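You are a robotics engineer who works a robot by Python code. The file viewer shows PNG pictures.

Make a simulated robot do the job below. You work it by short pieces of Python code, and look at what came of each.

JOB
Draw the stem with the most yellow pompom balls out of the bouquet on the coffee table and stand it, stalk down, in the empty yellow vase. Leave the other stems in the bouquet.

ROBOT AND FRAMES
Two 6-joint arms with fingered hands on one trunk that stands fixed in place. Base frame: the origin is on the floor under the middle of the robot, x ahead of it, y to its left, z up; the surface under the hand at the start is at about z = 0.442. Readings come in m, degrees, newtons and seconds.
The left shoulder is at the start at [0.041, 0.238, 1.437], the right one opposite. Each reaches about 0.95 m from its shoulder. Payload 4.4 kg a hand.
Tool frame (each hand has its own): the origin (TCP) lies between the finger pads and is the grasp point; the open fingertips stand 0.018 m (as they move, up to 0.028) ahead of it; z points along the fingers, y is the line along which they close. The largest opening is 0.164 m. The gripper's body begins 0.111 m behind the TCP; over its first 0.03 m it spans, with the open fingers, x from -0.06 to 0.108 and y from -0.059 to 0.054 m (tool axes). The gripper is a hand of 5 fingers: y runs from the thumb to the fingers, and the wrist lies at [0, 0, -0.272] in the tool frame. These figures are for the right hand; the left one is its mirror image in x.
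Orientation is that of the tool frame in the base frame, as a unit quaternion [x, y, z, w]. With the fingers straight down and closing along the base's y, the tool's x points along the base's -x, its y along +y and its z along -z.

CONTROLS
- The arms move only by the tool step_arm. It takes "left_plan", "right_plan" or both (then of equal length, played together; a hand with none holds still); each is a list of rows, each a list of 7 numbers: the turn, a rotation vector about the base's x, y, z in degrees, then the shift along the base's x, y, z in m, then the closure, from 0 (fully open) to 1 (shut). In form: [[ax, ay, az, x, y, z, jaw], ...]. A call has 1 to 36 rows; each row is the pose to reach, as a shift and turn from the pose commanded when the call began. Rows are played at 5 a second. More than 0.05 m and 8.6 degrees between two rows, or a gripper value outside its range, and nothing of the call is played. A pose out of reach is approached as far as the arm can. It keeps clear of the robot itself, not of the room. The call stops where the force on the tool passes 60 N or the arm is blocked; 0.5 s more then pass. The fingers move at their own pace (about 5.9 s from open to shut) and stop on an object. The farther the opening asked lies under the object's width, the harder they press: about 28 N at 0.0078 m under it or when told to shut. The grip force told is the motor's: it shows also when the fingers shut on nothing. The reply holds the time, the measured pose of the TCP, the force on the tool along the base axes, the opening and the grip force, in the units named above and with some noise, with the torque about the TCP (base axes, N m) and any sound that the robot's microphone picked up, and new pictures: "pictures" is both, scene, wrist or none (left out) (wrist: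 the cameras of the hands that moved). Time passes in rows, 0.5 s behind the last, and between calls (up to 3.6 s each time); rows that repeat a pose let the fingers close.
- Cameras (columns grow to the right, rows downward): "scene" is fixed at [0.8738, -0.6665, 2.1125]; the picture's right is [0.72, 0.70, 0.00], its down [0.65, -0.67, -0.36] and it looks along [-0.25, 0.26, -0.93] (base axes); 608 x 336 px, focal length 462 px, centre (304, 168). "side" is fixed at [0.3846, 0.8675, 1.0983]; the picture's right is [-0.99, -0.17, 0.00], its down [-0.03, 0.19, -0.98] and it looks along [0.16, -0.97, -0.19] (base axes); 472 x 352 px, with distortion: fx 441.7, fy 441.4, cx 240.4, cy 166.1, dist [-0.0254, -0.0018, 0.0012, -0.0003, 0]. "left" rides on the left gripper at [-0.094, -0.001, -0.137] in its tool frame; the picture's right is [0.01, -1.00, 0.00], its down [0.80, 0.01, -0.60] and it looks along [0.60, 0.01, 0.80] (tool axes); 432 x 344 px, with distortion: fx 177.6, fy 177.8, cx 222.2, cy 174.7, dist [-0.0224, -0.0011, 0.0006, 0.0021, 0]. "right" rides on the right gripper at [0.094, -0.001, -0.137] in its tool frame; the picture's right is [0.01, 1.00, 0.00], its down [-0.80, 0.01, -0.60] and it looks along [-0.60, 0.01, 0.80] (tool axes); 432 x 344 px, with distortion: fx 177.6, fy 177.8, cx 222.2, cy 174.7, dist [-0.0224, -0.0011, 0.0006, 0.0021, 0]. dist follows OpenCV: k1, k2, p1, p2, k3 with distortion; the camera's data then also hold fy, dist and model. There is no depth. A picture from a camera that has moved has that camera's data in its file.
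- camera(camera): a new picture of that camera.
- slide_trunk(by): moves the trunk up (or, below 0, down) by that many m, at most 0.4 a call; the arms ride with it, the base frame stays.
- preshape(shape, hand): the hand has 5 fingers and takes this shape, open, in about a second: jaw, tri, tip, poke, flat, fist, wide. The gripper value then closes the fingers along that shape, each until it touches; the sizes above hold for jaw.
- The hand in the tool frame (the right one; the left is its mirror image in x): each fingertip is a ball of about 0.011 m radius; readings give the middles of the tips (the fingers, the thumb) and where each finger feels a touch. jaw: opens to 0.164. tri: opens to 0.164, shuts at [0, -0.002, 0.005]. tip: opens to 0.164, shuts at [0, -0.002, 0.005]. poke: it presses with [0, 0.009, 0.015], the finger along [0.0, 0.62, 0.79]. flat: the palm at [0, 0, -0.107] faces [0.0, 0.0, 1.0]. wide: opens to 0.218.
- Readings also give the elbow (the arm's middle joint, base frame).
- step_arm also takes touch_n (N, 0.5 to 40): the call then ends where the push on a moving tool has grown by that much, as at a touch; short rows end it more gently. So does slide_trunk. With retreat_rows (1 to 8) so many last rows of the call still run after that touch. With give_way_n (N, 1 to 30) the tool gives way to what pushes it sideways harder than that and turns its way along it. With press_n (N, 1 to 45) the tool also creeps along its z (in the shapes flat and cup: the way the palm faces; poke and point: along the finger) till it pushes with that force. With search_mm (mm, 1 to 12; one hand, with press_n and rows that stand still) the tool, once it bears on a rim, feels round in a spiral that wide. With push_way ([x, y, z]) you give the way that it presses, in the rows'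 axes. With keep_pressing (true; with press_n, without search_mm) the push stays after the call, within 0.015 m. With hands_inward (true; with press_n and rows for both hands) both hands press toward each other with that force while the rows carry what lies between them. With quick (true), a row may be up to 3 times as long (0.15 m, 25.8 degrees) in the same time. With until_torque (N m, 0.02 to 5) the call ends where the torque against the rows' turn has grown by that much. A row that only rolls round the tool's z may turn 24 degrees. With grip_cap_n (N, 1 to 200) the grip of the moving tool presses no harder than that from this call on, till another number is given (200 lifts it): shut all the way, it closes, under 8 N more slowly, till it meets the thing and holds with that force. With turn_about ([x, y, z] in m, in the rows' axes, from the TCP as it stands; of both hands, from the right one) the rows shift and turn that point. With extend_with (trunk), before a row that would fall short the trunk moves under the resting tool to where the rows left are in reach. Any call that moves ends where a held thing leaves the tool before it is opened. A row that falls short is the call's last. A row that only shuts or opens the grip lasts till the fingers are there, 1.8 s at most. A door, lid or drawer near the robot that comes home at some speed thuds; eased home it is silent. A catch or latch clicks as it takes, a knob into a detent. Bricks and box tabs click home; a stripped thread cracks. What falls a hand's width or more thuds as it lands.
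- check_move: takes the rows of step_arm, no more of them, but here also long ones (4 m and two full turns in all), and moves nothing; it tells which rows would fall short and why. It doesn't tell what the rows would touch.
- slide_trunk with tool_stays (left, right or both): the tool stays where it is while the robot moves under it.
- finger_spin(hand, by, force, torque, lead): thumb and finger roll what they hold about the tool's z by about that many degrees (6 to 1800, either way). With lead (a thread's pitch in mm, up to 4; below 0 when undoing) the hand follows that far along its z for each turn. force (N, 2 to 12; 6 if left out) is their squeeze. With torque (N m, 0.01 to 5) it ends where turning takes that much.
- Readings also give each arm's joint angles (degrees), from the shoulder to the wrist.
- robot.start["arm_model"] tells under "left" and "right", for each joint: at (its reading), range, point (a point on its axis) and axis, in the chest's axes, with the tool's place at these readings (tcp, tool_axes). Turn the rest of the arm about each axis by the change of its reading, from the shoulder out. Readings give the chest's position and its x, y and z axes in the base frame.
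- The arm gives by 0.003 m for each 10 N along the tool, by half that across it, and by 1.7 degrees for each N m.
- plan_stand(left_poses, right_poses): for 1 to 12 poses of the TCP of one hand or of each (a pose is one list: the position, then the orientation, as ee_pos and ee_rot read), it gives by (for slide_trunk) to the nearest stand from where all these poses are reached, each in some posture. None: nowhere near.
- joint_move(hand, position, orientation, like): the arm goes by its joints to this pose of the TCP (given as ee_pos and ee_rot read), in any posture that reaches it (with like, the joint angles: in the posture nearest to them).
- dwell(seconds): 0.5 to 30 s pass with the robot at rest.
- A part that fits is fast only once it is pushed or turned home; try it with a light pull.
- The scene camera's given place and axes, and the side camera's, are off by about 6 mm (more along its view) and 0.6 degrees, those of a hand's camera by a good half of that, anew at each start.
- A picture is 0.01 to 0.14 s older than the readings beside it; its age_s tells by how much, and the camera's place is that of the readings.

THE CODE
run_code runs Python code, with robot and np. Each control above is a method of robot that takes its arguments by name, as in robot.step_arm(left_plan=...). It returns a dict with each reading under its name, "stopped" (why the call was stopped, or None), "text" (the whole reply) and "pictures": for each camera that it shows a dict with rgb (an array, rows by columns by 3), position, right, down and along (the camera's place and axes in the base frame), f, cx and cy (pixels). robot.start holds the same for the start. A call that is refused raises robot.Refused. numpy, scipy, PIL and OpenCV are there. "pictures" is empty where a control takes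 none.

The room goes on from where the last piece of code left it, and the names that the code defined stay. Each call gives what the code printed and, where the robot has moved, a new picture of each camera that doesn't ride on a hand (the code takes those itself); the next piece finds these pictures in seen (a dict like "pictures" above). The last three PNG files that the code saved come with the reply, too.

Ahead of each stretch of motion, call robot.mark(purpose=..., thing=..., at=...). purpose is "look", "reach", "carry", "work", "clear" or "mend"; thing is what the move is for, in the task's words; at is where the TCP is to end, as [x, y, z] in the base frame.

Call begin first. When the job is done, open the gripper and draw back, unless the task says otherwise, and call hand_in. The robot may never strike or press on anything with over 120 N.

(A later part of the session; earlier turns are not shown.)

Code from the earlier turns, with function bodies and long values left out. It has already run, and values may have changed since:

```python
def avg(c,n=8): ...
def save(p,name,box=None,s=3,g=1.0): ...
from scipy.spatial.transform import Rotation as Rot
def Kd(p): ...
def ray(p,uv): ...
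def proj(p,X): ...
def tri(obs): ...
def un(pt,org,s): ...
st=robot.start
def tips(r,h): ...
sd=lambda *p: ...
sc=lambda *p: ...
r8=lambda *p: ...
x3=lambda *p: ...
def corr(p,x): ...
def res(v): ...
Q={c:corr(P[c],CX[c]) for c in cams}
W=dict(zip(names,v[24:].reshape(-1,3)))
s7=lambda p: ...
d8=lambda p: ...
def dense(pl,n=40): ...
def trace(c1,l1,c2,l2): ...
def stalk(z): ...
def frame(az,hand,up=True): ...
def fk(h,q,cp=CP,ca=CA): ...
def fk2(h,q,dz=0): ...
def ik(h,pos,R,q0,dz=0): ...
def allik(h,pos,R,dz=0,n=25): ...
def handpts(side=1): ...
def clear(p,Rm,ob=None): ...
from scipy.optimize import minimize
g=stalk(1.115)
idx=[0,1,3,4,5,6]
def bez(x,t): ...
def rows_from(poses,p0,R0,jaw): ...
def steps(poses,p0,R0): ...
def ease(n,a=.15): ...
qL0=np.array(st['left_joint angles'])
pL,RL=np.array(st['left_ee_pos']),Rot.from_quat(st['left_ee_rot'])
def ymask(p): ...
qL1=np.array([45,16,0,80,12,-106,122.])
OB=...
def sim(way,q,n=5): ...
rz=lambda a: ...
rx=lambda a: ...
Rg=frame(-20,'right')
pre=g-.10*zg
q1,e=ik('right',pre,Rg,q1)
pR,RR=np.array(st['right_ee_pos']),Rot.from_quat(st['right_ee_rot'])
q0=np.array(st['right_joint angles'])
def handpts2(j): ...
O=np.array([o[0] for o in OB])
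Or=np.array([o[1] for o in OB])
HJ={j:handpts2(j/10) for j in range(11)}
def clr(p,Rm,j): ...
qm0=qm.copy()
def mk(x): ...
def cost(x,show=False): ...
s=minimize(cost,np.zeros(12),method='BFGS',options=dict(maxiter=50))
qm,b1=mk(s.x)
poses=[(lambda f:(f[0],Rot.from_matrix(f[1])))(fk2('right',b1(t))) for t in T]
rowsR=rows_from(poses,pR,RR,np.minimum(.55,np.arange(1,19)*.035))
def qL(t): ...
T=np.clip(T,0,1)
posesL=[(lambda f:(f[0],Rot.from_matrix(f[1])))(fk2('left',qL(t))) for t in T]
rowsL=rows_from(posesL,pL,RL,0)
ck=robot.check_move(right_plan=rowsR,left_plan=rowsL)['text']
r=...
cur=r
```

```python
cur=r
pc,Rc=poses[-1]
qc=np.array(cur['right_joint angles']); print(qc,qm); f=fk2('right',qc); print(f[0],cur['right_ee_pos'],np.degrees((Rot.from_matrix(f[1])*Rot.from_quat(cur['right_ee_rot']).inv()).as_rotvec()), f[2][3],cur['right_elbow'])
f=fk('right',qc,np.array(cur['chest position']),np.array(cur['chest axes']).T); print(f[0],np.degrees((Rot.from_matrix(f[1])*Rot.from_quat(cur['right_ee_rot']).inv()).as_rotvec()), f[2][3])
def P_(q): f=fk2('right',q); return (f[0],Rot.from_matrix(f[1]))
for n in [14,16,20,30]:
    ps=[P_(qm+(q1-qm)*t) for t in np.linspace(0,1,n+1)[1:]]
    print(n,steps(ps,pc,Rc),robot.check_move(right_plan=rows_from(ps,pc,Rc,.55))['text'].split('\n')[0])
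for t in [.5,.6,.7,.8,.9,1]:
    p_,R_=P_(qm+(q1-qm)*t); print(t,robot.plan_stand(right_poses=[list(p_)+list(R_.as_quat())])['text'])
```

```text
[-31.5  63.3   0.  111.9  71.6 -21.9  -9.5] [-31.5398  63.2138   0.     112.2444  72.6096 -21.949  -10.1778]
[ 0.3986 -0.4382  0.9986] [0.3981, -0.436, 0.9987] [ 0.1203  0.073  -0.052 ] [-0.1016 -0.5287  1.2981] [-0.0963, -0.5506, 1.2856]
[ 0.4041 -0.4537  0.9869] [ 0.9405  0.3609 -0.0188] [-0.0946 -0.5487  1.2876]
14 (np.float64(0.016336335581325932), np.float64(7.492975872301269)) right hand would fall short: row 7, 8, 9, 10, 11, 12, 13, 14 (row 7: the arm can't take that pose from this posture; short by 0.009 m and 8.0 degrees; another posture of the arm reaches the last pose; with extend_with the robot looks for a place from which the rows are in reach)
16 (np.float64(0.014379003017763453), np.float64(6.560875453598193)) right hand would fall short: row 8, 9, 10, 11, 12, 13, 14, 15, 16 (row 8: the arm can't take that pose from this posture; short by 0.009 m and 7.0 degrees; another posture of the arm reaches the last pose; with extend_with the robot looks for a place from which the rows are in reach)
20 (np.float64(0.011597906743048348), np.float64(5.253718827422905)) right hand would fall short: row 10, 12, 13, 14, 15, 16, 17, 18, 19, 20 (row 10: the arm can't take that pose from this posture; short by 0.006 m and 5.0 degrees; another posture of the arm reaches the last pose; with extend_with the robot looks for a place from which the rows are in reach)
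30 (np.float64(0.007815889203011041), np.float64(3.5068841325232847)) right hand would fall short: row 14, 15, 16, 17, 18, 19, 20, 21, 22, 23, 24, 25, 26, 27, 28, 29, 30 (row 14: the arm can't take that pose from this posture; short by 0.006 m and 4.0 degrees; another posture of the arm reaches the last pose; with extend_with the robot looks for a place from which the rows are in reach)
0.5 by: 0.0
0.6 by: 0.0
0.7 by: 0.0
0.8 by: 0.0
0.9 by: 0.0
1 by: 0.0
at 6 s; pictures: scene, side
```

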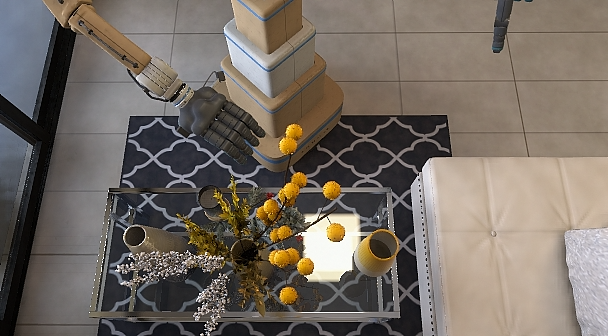

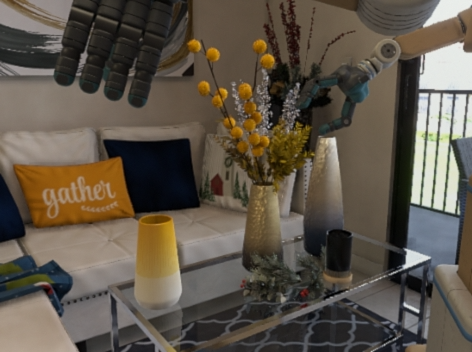

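```python
def handpts2(j):
    L=[]; yt=.093-.082*j; yk=.085-.03*j
    for x in [-.043,-.014,.014,.043]:
        for y,z in dense([(.04,-.115),(yk,-.055),(yt,.007)],3): L.append(((x,y,z),.013))
    for y,z in dense([(.04,-.115),(yk,-.055),(yt+.003,.003)],3): L.append(((0,-y,z),.015))
    for x in [-.03,.03]:
        for y in [-.025,.025]: L.append(((x,y,-.14),.042))
    L+=[((.094,0,-.137),.025),((0,0,-.2),.045),((0,0,-.27),.06)]
    return np.array([l[0] for l in L]),np.array([l[1] for l in L])
HJ={j:handpts2(j/10) for j in range(11)}
for az,back,dz in [(-10,.14,0),(-5,.15,0),(0,.15,0),(-5,.15,.02)]:
    R2=frame(az,'right'); p2=g-back*R2.as_matrix()[:,2]+[0,0,dz]; q2,e=ik('right',p2,R2,q1); print(az,p2,q2.round(),e)
    print([round(clr(*fk2('right',qm+(q2-qm)*t)[:2],.55),3) for t in np.linspace(0,1,9)], fk2('right',q2)[2][3])
```

```text
-10 [ 0.4312 -0.3963  1.0816] [-28.  17.   0. 104.  29.  28.  57.] 4.3208814269702645e-11
[np.float64(0.053), np.float64(0.049), np.float64(0.049), np.float64(0.05), np.float64(0.053), np.float64(0.056), np.float64(0.062), np.float64(0.07), np.float64(0.081)] [-0.1377 -0.3152  1.121 ]
-5 [ 0.4189 -0.4072  1.0843] [-31.  23.   0. 105.  28.  27.  64.] 1.2845588685152788e-10
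[np.float64(0.053), np.float64(0.048), np.float64(0.047), np.float64(0.049), np.float64(0.052), np.float64(0.056), np.float64(0.062), np.float64(0.069), np.float64(0.08)] [-0.1522 -0.3522  1.1425]
0 [ 0.4173 -0.42    1.0897] [-32.  31.   0. 105.  27.  27.  71.] 2.8422233230751877e-14
[np.float64(0.053), np.float64(0.047), np.float64(0.047), np.float64(0.05), np.float64(0.055), np.float64(0.06), np.float64(0.066), np.float64(0.072), np.float64(0.079)] [-0.1538 -0.3928  1.1662]
-5 [ 0.4189 -0.4072  1.1043] [-32.  25.   0. 109.  33.  25.  60.] 8.522897497599087e-09
[np.float64(0.053), np.float64(0.051), np.float64(0.053), np.float64(0.057), np.float64(0.062), np.float64(0.069), np.float64(0.077), np.float64(0.087), np.float64(0.08)] [-0.1574 -0.3613  1.1498]
at 6 s; pictures: none, as the robot has not moved
```

```python
fl=lambda a:[float(x) for x in a]
r=robot.joint_move(hand='right',position=fl(p2),orientation=fl(R2.as_quat()),like=fl(q2)); print(r['text']); cur=r
pc,Rc=p2,R2
H1=avg('right',8); save(H1,'a.png',None,3,.8)
S1=avg('scene',6); D1=avg('side',6)
save(S1,'b.png',(170,80,370,260),6,.7); save(D1,'c.png',(170,0,400,200),5,.7)
```

```text
Traceback (most recent call last):
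  File "code20", line 3, in <module>
    r=robot.joint_move(hand='right',position=fl(p2),orientation=fl(R2.as_quat()),like=fl(q2)); print(r['text']); cur=r
Refused: it found no way there; nothing moved
at 6 s; pictures: scene, side
```

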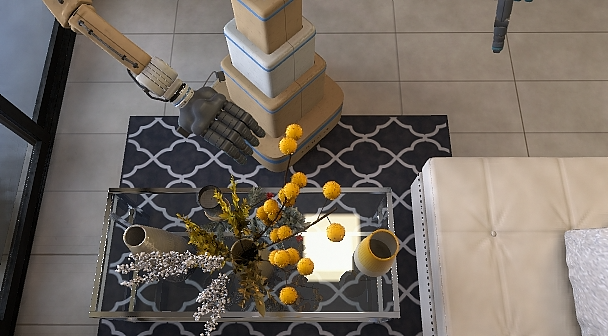

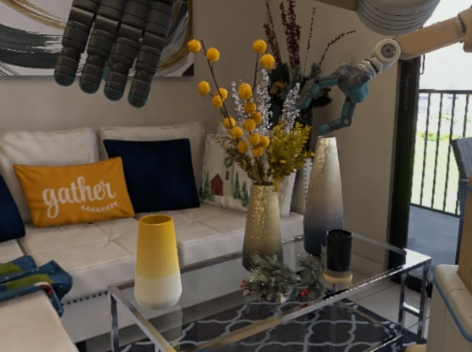

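```python
cands=[]
for az,back,dz in [(-5,.19,.04),(0,.20,.05),(0,.23,.06),(5,.26,.08)]:
    R2=frame(az,'right'); p2=g-back*R2.as_matrix()[:,2]+[0,0,dz]; q2,e=ik('right',p2,R2,q1); print(az,p2,q2.round(),e)
    print([float(round(clr(*fk2('right',qm+(q2-qm)*t)[:2],.55),3)) for t in np.linspace(0,1,9)], fk2('right',q2)[2][3]); cands.append((p2,R2,q2))
    print(robot.check_move(right_plan=rows_from([(p2,R2)],pc,Rc,.55))['text'].split('\n')[0])
for dq in [[-6,-8,0,6,0,35,0],[-10,-10,0,8,-10,38,15]]:
    q2=qm+dq; p2,R2=P_(q2); print(p2,q2.round(),[float(round(clr(*fk2('right',qm+(q2-qm)*t)[:2],.55),3)) for t in np.linspace(0,1,9)])
```

```text
-5 [ 0.3799 -0.4037  1.1161] [-38.  26.   0. 113.  34.  27.  59.] 1.9478829101103573e-13
[0.053, 0.052, 0.054, 0.059, 0.066, 0.074, 0.085, 0.099, 0.108] [-0.1929 -0.3602  1.1721]
right hand would fall short: row 1 (row 1: joint 4 at its end (1 is at the shoulder); short by 0.081 m and 57.0 degrees; another posture of the arm reaches the last pose; with extend_with the robot looks for a place from which the rows are in reach)
0 [ 0.368  -0.42    1.1313] [-42.  38.   0. 115.  40.  29.  61.] 2.6219700641602024e-11
[0.053, 0.053, 0.056, 0.063, 0.07, 0.08, 0.094, 0.109, 0.12] [-0.1999 -0.4162  1.2182]
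right hand would fall short: row 1 (row 1: joint 4 at its end (1 is at the shoulder); short by 0.095 m and 56.0 degrees; another posture of the arm reaches the last pose; with extend_with the robot looks for a place from which the rows are in reach)
0 [ 0.3384 -0.42    1.1363] [-47.  39.   0. 117.  41.  33.  61.] 1.6923256517998748e-08
[0.053, 0.052, 0.055, 0.061, 0.07, 0.083, 0.1, 0.12, 0.143] [-0.2212 -0.4171  1.2405]
right hand would fall short: row 1 (row 1: joint 4 at its end (1 is at the shoulder); short by 0.109 m and 58.0 degrees; another posture of the arm reaches the last pose; with extend_with the robot looks for a place from which the rows are in reach)
5 [ 0.3083 -0.4424  1.1612] [-55.  55.   0. 118.  50.  43.  62.] 2.535018980701983e-08
[0.053, 0.052, 0.056, 0.066, 0.081, 0.1, 0.122, 0.147, 0.174] [-0.2159 -0.4802  1.3306]
right hand would fall short: row 1 (row 1: the arm can't take that pose from this posture; short by 0.148 m and 62.0 degrees; another posture of the arm reaches the last pose; with extend_with the robot looks for a place from which the rows are in reach)
[ 0.4228 -0.4231  1.1212] [-38.  55.   0. 118.  73.  13. -10.] [0.053, 0.062, 0.065, 0.07, 0.063, 0.056, 0.055, 0.059, 0.069]
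[ 0.3968 -0.4096  1.1226] [-42.  53.   0. 120.  63.  16.   5.] [0.053, 0.064, 0.069, 0.076, 0.073, 0.069, 0.072, 0.08, 0.094]
at 6 s; pictures: scene, side
```

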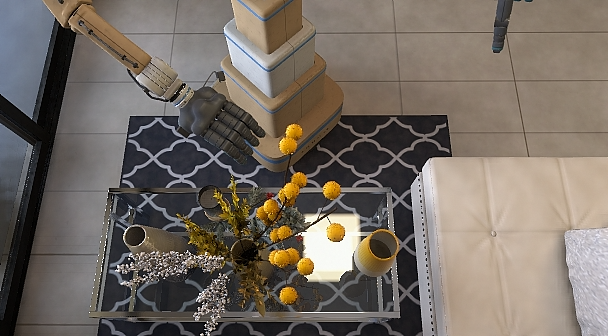

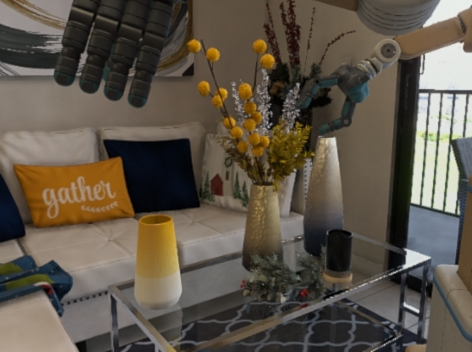

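```python
qa=qm+np.array([-10,-10,0,8,-10,38,15]); 
order=[cands[0],cands[1],(*P_(qa),qa),cands[2],cands[3]]
done=False
for p2,R2,q2 in order:
    try:
        r=robot.joint_move(hand='right',position=fl(p2),orientation=fl(R2.as_quat()),like=fl(q2)); done=True; break
    except robot.Refused as e: print(p2,e)
if done:
    print(p2,r['text']); cur=r; pc,Rc=p2,R2
    H1=avg('right',8); save(H1,'a.png',None,3,.8)
    S1=avg('scene',6); D1=avg('side',6)
    save(S1,'b.png',(170,80,370,260),6,.7); save(D1,'c.png',(170,0,400,200),5,.7)
```

```text
[ 0.3799 -0.4037  1.1161] it found no way there; nothing moved
[ 0.368  -0.42    1.1313] it found no way there; nothing moved
[ 0.3968 -0.4096  1.1226] time: 7.5
left_ee_pos: [0.6718, 0.2866, 1.1014]
left_ee_rot: [-0.199, 0.967, -0.006, 0.159]
left_contact_force: [0.3, 0.3, 0.7]
left_wrist_torque: [-0.01, -0.01, -0.04]
left_grip_width: 0.1641
left_finger_force: 0.1
left_shape: jaw
left_fingertips: [[-0.0429, 0.0934, 0.0065], [-0.0142, 0.0932, 0.0081], [0.0139, 0.0926, 0.0065], [0.0429, 0.0928, 0.0071], [-0.0003, -0.0967, 0.0033]]
left_joint angles: [45.8, 15.2, 0.0, 78.0, 10.9, -105.3, 121.6]
left_elbow: [0.3078, 0.2968, 1.2106]
right_ee_pos: [0.3961, -0.4084, 1.1254]
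right_ee_rot: [0.581, 0.456, 0.577, 0.349]
right_contact_force: [0.3, -0.1, 0.1]
right_wrist_torque: [0.0, 0.0, 0.01]
right_grip_width: 0.073
right_finger_force: 0.1
right_shape: tri
right_fingertips: [[0.0431, 0.0491, 0.0067], [0.0143, 0.0479, 0.0076], [-0.0142, 0.0474, 0.0072], [-0.0437, 0.0481, 0.0071], [-0.0004, -0.0513, 0.0032]]
right_joint angles: [-41.8, 54.3, 0.0, 121.1, 69.3, 16.0, -0.8]
right_elbow: [-0.1575, -0.513, 1.2718]
trunk travel left (down, up): [-0.675, 0.067]
chest position: [-0.0115, 0.0283, 1.4243]
chest axes: [[1.0, 0.0001, 0.0073], [0.0, 0.9998, -0.02], [-0.0073, 0.02, 0.9998]]
at 7 s; pictures: scene, side, a.png, b.png, c.png
```

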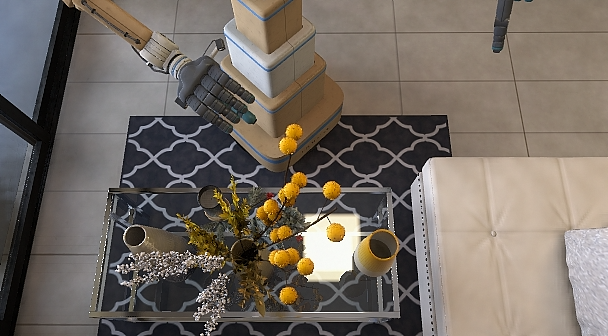

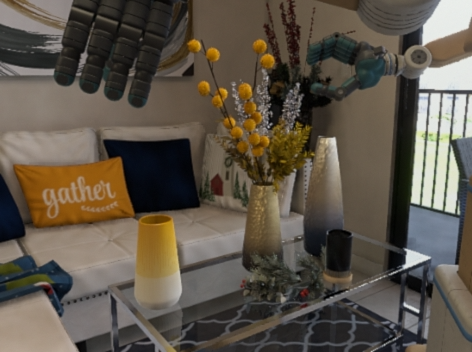

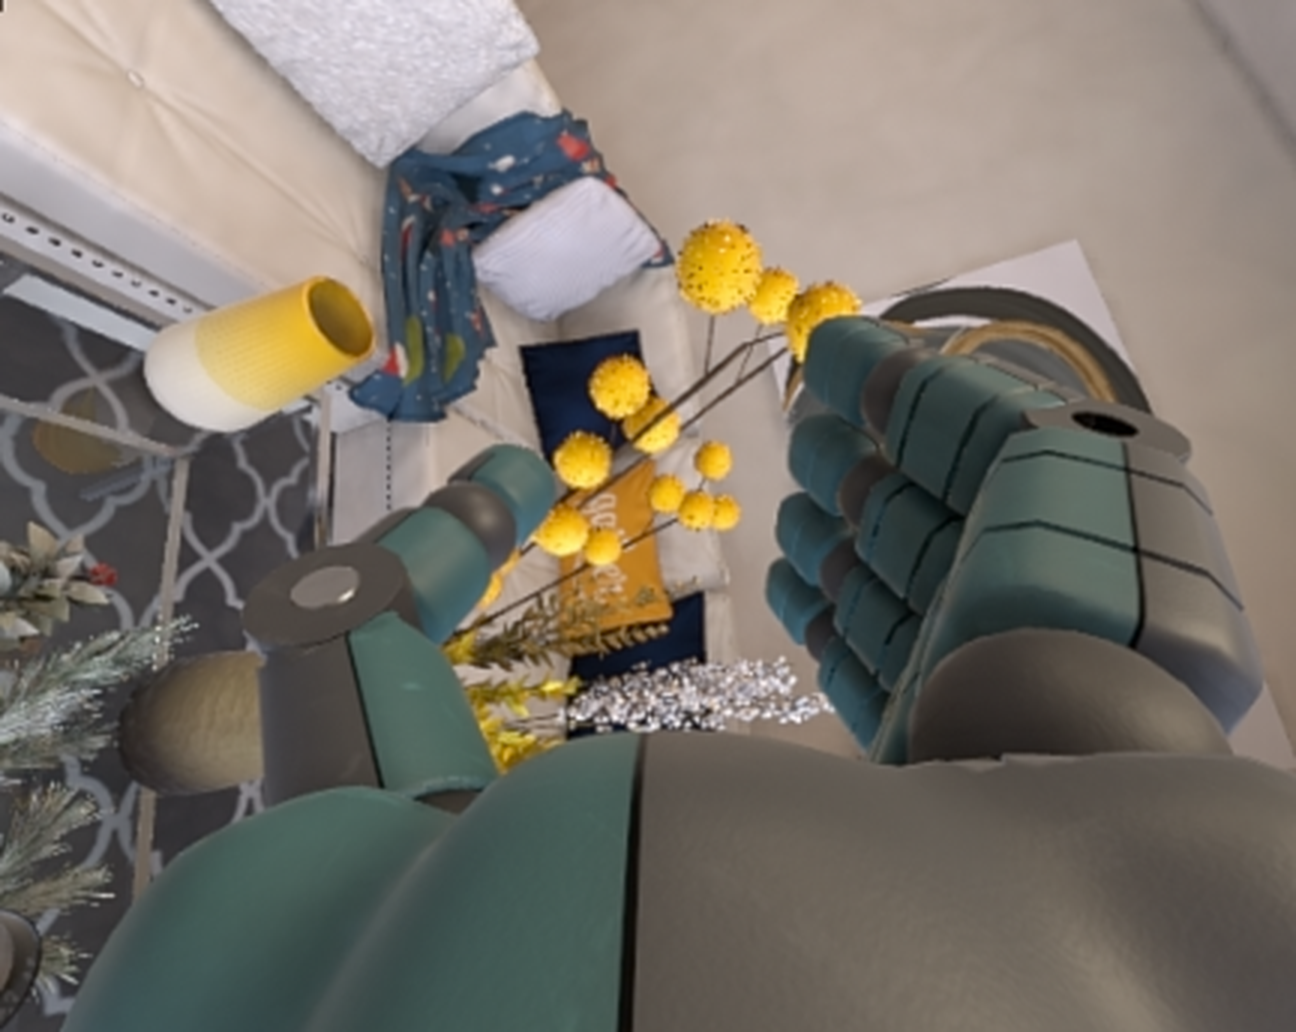

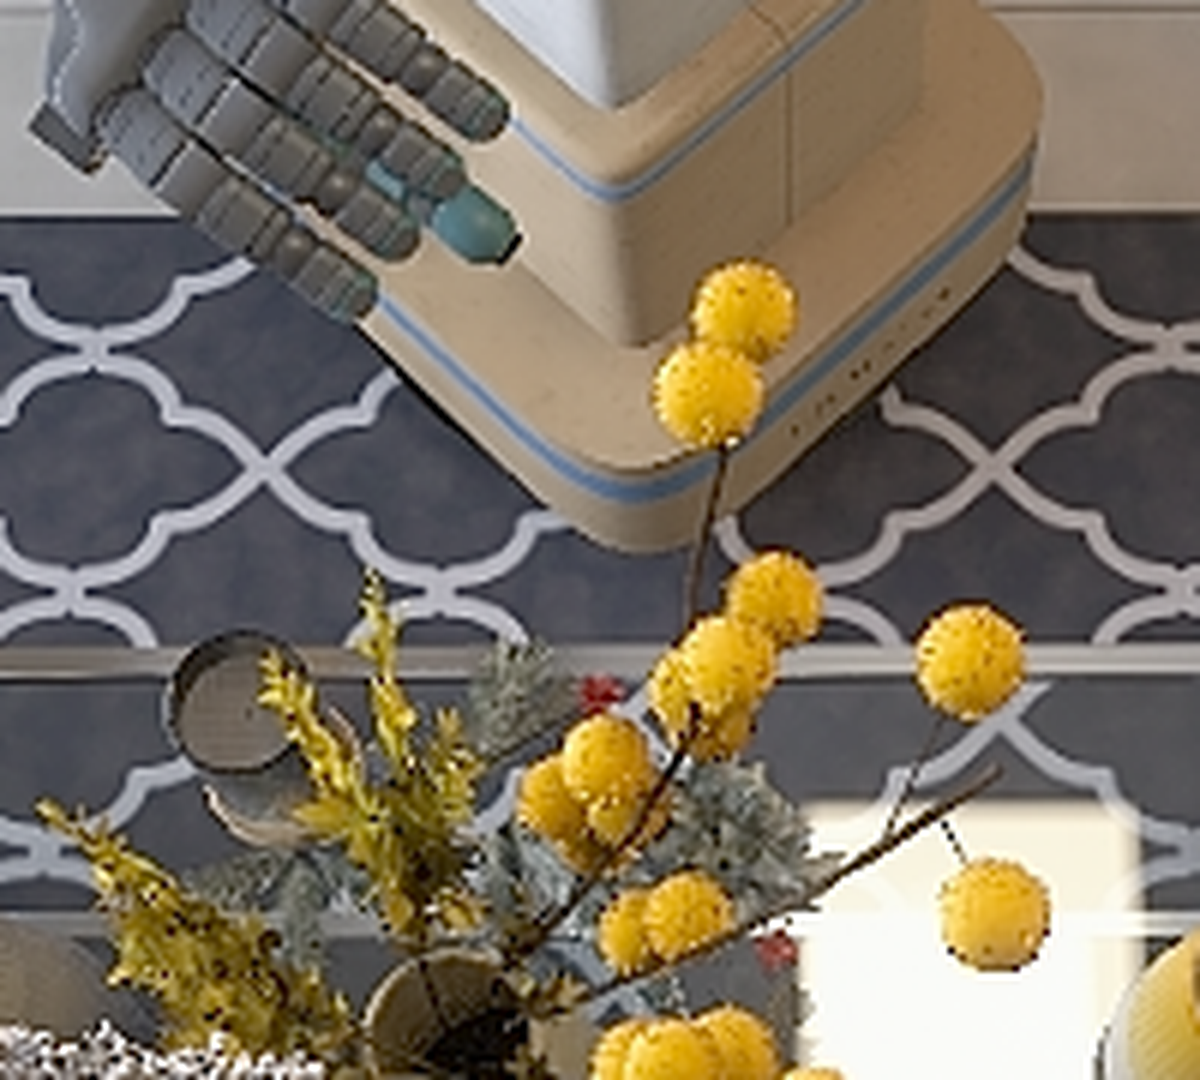

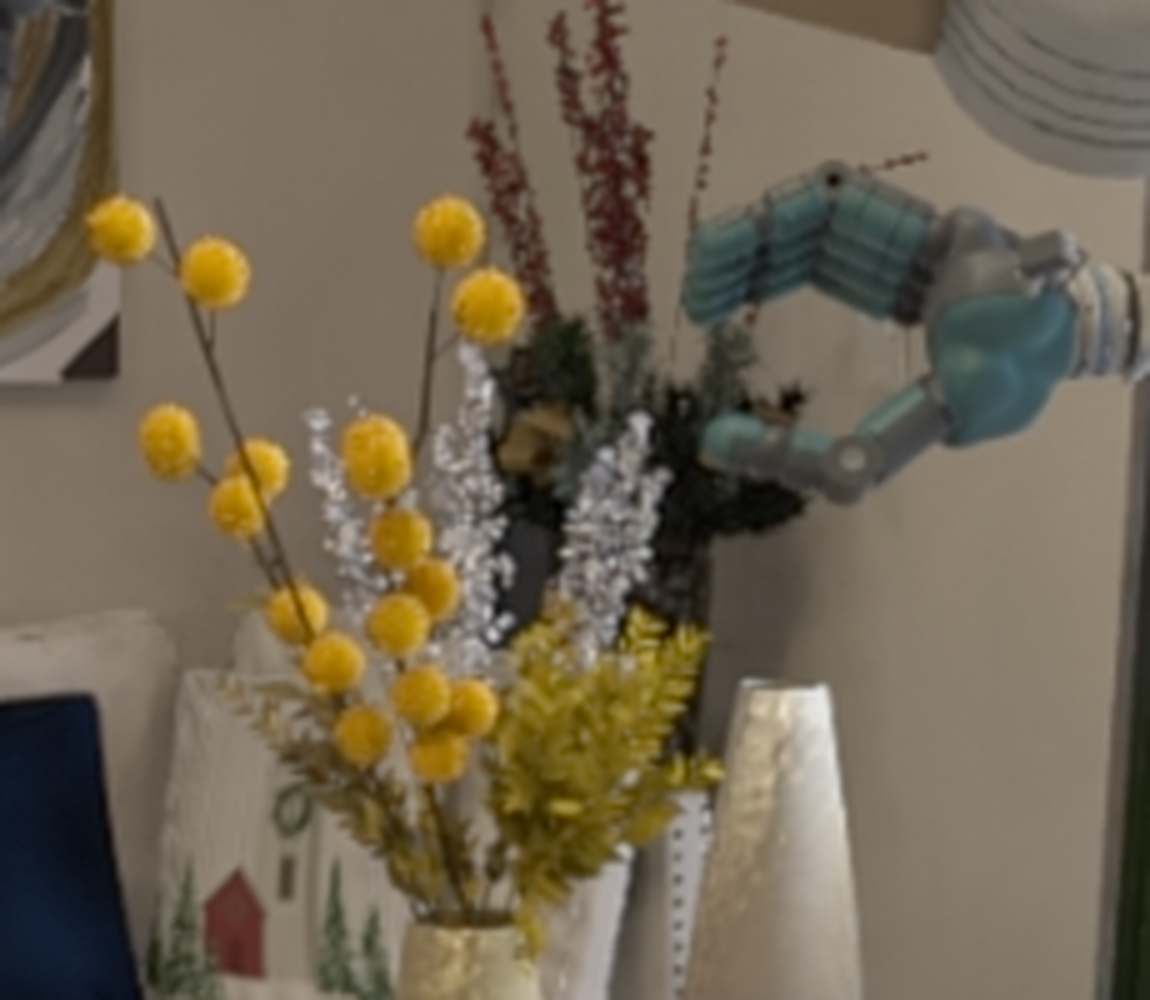

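```python
for n,uv in dict(A1=(720,266),A3=(619,386),A4=(651,424),A5=(582,459),yv=(340,319)).items(): print(n,proj(H1,W[n])[0]-x3(*uv))
Tt=tips(cur,'right'); print((proj(Q['scene'],Tt)+.5-[170,80])*6,(proj(Q['side'],Tt)+.5-[170,0])*5)
Rg=frame(-23,'right'); Mg=Rg.as_matrix(); zg=Mg[:,2]; g=stalk(1.116)-Rg.apply([0,-.0015,.005]); pre=g-.075*zg
q1,e=ik('right',pre,Rg,q1); qb,e=ik('right',g-.16*zg,Rg,q1); print(q1,qb)
qc_=(qb*0.75+qa*.25); qc_[5]=max(qc_[5],28)
b2=lambda t:(1-t)**2*qa+2*t*(1-t)*qc_+t*t*q1
ps=[P_(b2(t)) for t in np.clip(ease(15,.2),0,1)**1.2]
print(steps(ps,pc,Rc)); 
for p_,R_ in ps: print(p_,round(clr(p_,R_.as_matrix(),.6),3))
rows=rows_from(ps,pc,Rc,np.linspace(.57,.68,len(ps)))
print(robot.check_move(right_plan=rows+rows_from([(g,Rg),(g+[.03,.11,.34],Rg)],pc,Rc,.7))['text'])
```

```text
A1 [ 0.0016 -0.7931]
A3 [ 0.0221 -0.3084]
A4 [0.6126 0.3579]
A5 [0.0326 1.2038]
yv [-1.3242 -0.6644]
[[474.4519 118.2867]
 [433.0406 181.0967]
 [389.1935 240.68  ]
 [343.6585 302.1894]
 [472.7131 237.4844]] [[711.9692 240.69  ]
 [706.2591 265.1457]
 [703.0273 286.9479]
 [699.0953 306.6069]
 [728.4203 443.0039]]
[-16.0979   6.6665   0.      96.3737  42.4486  32.7671  35.9007] [-26.425   -0.5059   0.      98.7211  25.4599  37.2381  48.3494]
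(np.float64(0.01693103166241133), np.float64(6.235494648416769))
[ 0.3971 -0.4107  1.1226] 0.092
[ 0.3983 -0.4152  1.1225] 0.094
[ 0.4003 -0.423   1.1216] 0.097
[ 0.4027 -0.4307  1.119 ] 0.101
[ 0.4054 -0.4357  1.1151] 0.105
[ 0.4091 -0.4374  1.1101] 0.103
[ 0.4143 -0.4361  1.1046] 0.097
[ 0.4213 -0.432   1.0993] 0.089
[ 0.4303 -0.4259  1.0946] 0.08
[ 0.4413 -0.4183  1.0911] 0.07
[ 0.4543 -0.41    1.0889] 0.06
[ 0.4691 -0.4018  1.0885] 0.05
[ 0.4827 -0.3955  1.0895] 0.042
[ 0.4914 -0.3921  1.0907] 0.038
[ 0.4944 -0.3911  1.0913] 0.037
every row is in reach
right fingertips at the last pose, as now bent (base frame): [[0.567, -0.334, 1.51], [0.572, -0.346, 1.484], [0.576, -0.357, 1.459], [0.58, -0.369, 1.432], [0.616, -0.267, 1.441]]
at 7 s; pictures: scene, side
```

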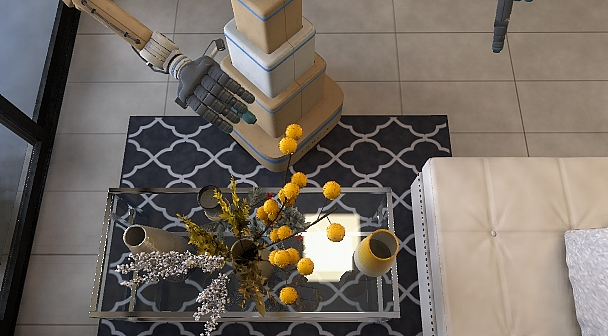

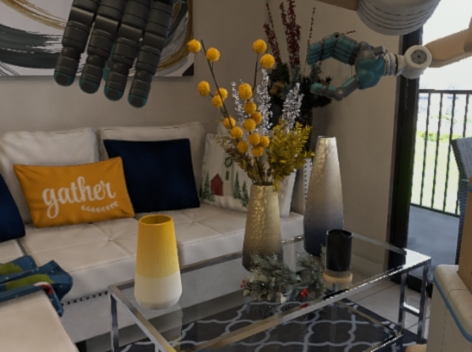

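```python
def brief(r):
    print('\n'.join(l for l in r['text'].split('\n') if not l.startswith(('left','chest','trunk'))))
robot.mark(purpose='reach',thing='stem with the most yellow pompom balls',at=fl(g))
rows=rows_from(ps,pc,Rc,np.linspace(.56,.64,len(ps)))
r=robot.step_arm(right_plan=rows); brief(r); cur=r; pc,Rc=ps[-1]
H2=avg('right',8); save(H2,'a.png',None,3,.8)
S2=avg('scene',6); D2=avg('side',6)
save(S2,'b.png',(200,80,350,215),8,.7); save(D2,'c.png',(220,10,360,130),8,.7)
Tt=tips(cur,'right'); print((proj(Q['scene'],Tt)+.5-[200,80])*8,(proj(Q['side'],Tt)+.5-[220,10])*8)
print(pc,(proj(H2,np.array([W[n] for n in ['A1','A2','A3','A4','A5']]+[stalk(1.09),stalk(1.14)]))+.5)*3)
```

```text
time: 10.8
right_ee_pos: [0.4928, -0.3917, 1.0939]
right_ee_rot: [0.584, -0.027, 0.759, 0.288]
right_contact_force: [-0.4, 0.0, 0.3]
right_wrist_torque: [0.02, 0.0, 0.01]
right_grip_width: 0.0598
right_finger_force: 0.1
right_shape: tri
right_fingertips: [[0.0432, 0.0409, 0.0069], [0.0145, 0.0413, 0.0069], [-0.0134, 0.0405, 0.007], [-0.0432, 0.0412, 0.007], [0.0008, -0.0455, 0.0042]]
right_joint angles: [-16.2, 7.1, 0.0, 96.8, 44.0, 32.8, 34.9]
right_elbow: [-0.0537, -0.2851, 1.0791]
right joints allow a turn about the tool's z of: [130.0, -200.0]
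[[499.3825 425.6868]
 [487.7004 498.0613]
 [480.6247 565.6311]
 [468.3874 635.6267]
 [750.4704 490.1558]] [[541.8906 424.1634]
 [530.5248 499.3563]
 [517.7529 571.4535]
 [506.9819 645.3327]
 [395.3042 610.6437]]
[ 0.4944 -0.3911  1.0913] [[583.8213 274.5969]
 [703.0766 196.5116]
 [589.3296 493.1687]
 [648.4471 480.3168]
 [641.8767 582.3779]
 [660.0755 461.3651]
 [661.015  342.6261]]
at 11 s; pictures: scene, side, a.png, b.png, c.png
```

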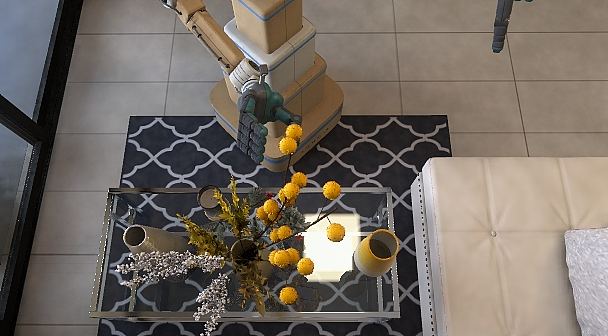

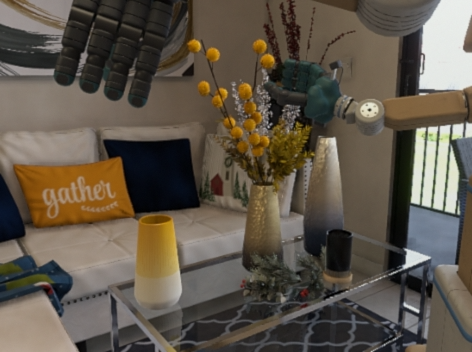

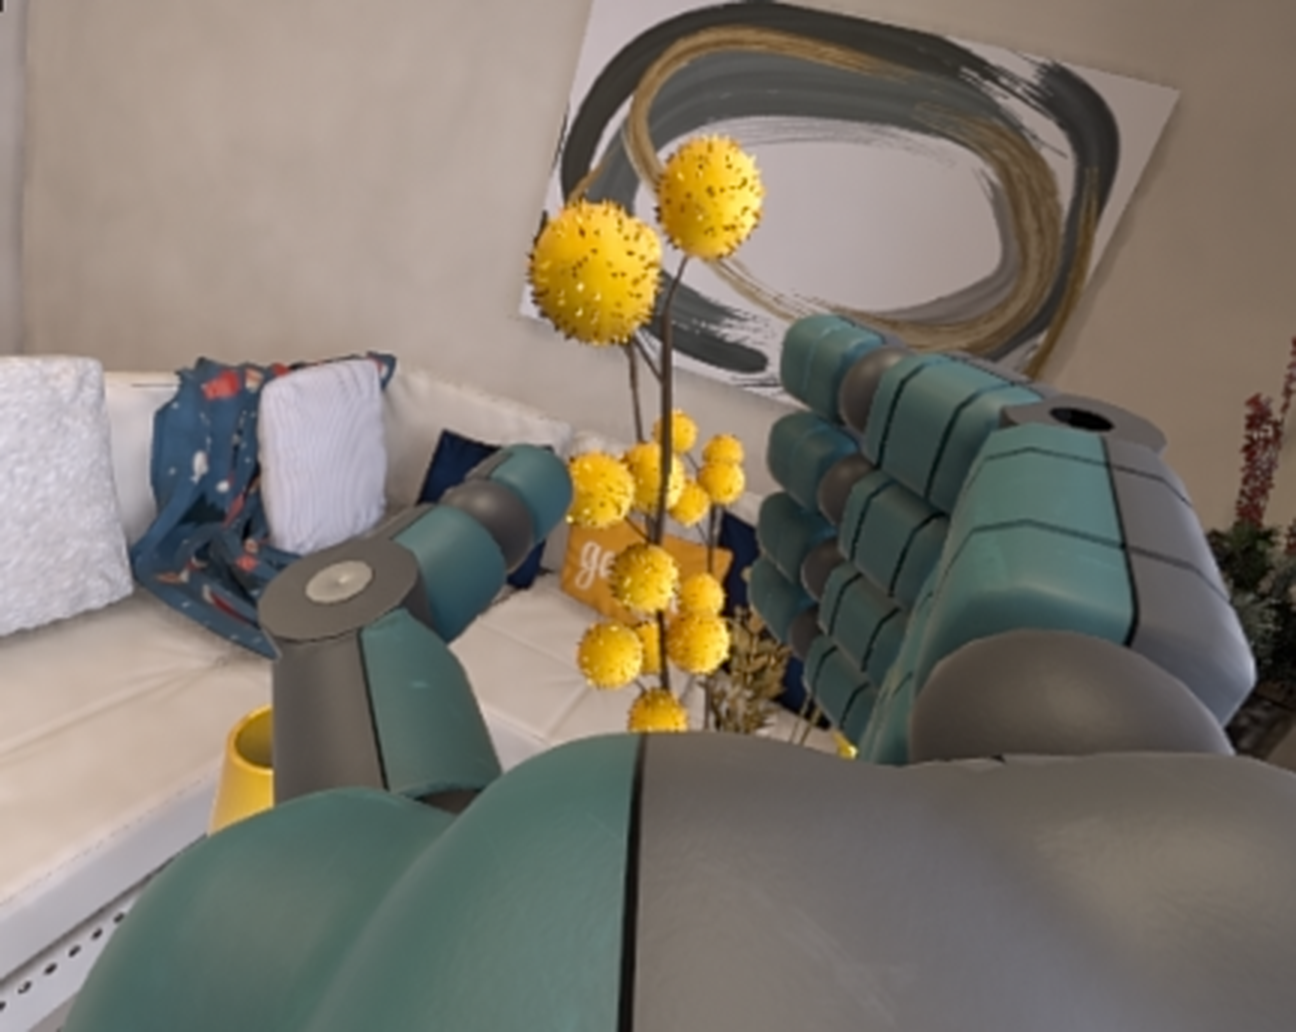

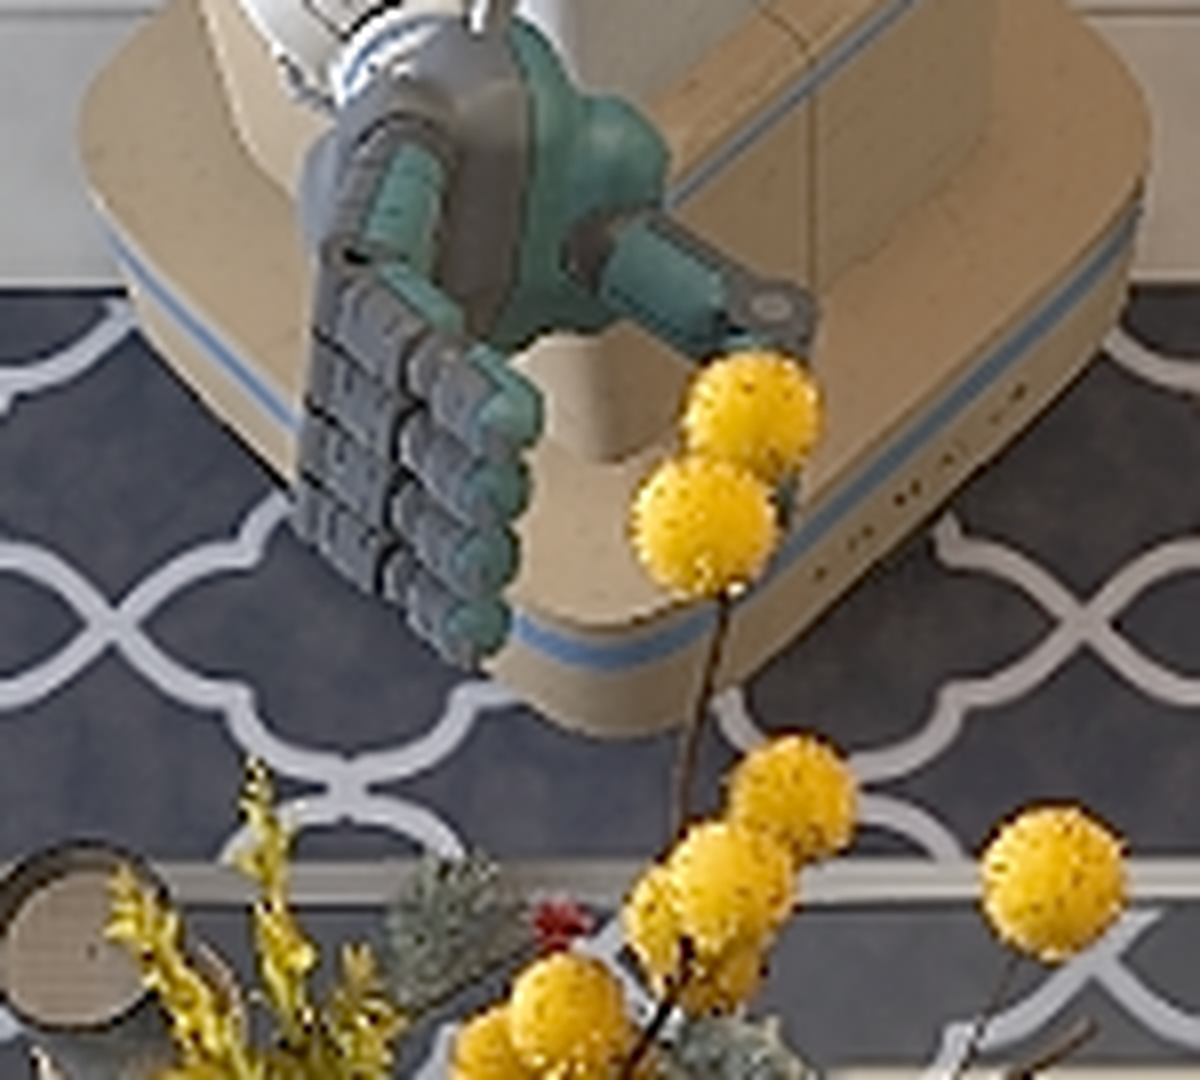

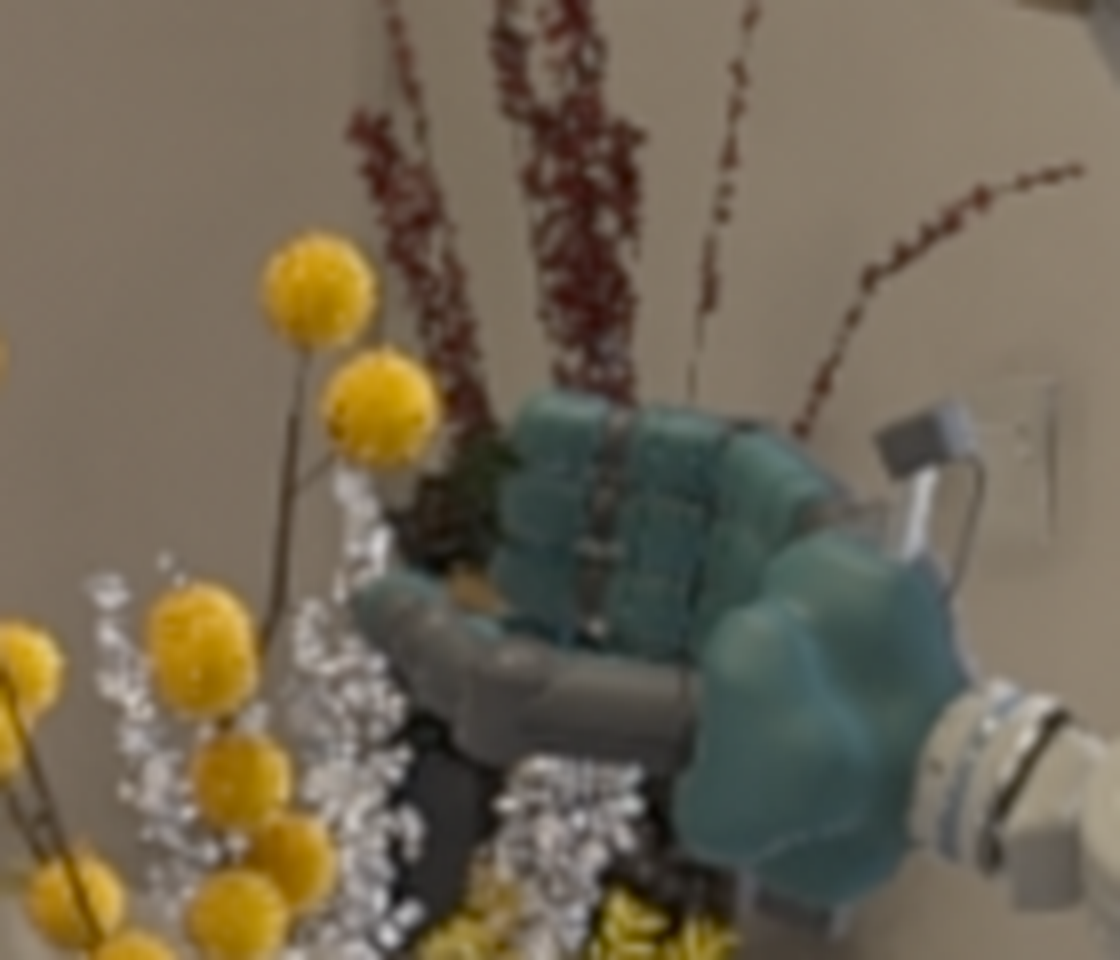

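```python
g2=g+Rg.apply([-.002,.001,.001])
ts=np.clip(ease(8,.3),0,1)
ps=[(pc+(g2-pc)*t,Rg) for t in ts]
robot.mark(purpose='reach',thing='stem with the most yellow pompom balls',at=fl(g2))
r=robot.step_arm(right_plan=rows_from(ps,pc,Rc,np.linspace(.66,.84,8))); brief(r); cur=r; pc,Rc=ps[-1]
H3=avg('right',8); save(H3,'a.png',(120,20,340,260),5,.8)
S3=avg('scene',6); D3=avg('side',6)
save(S3,'b.png',(240,110,340,210),11,.7); save(D3,'c.png',(220,25,320,125),11,.7)
Tt=tips(cur,'right'); print((proj(Q['scene'],Tt)+.5-[240,110])*11,(proj(Q['side'],Tt)+.5-[220,25])*11)
print(pc,(proj(H3,np.array([W[n] for n in ['A1','A2','A3','A4','A5']]+[stalk(1.09),stalk(1.14)]))+.5-[120,20])*5)
print((proj(H3,Tt)+.5-[120,20])*5)
Rm=Rot.from_quat(cur['right_ee_rot']); print(Rm.inv().apply(np.array([stalk(z) for z in [1.08,1.116,1.155]])-cur['right_ee_pos']))
```

```text
time: 13.7
right_ee_pos: [0.5621, -0.422, 1.1138]
right_ee_rot: [0.584, -0.027, 0.758, 0.288]
right_contact_force: [-0.4, 0.6, -0.4]
right_wrist_torque: [0.02, 0.03, 0.04]
right_grip_width: 0.0244
right_finger_force: 0.0
right_shape: tri
right_fingertips: [[0.0429, 0.024, 0.0075], [0.0138, 0.0242, 0.0073], [-0.0144, 0.024, 0.007], [-0.0435, 0.0241, 0.007], [-0.0002, -0.0265, 0.0039]]
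right_joint angles: [-6.4, 13.4, 0.0, 90.8, 56.3, 31.5, 27.5]
right_elbow: [0.0085, -0.3271, 1.0789]
right joints allow a turn about the tool's z of: [140.0, -200.0]
[[443.8591 520.7317]
 [423.6857 619.1668]
 [406.4705 710.3269]
 [388.4767 802.1492]
 [633.4707 619.8909]] [[451.8056 362.3928]
 [440.4843 466.292 ]
 [429.2594 564.9946]
 [417.687  663.6369]
 [332.3696 574.7065]]
[ 0.5606 -0.4209  1.1137] [[ 262.2685  470.7281]
 [ 595.3728  240.8047]
 [ 334.4508  892.8504]
 [ 466.5544  848.6202]
 [ 452.8297 1061.117 ]
 [ 490.0073  836.3765]
 [ 490.4395  588.917 ]]
[[651.8547 500.7987]
 [636.4162 655.8189]
 [622.3146 778.5567]
 [611.4798 882.6814]
 [366.4819 725.7789]]
[[-0.0373 -0.0029  0.0023]
 [ 0.0026 -0.0028  0.0022]
 [ 0.0458 -0.0026  0.0022]]
at 14 s; pictures: scene, side, a.png, b.png, c.png
```

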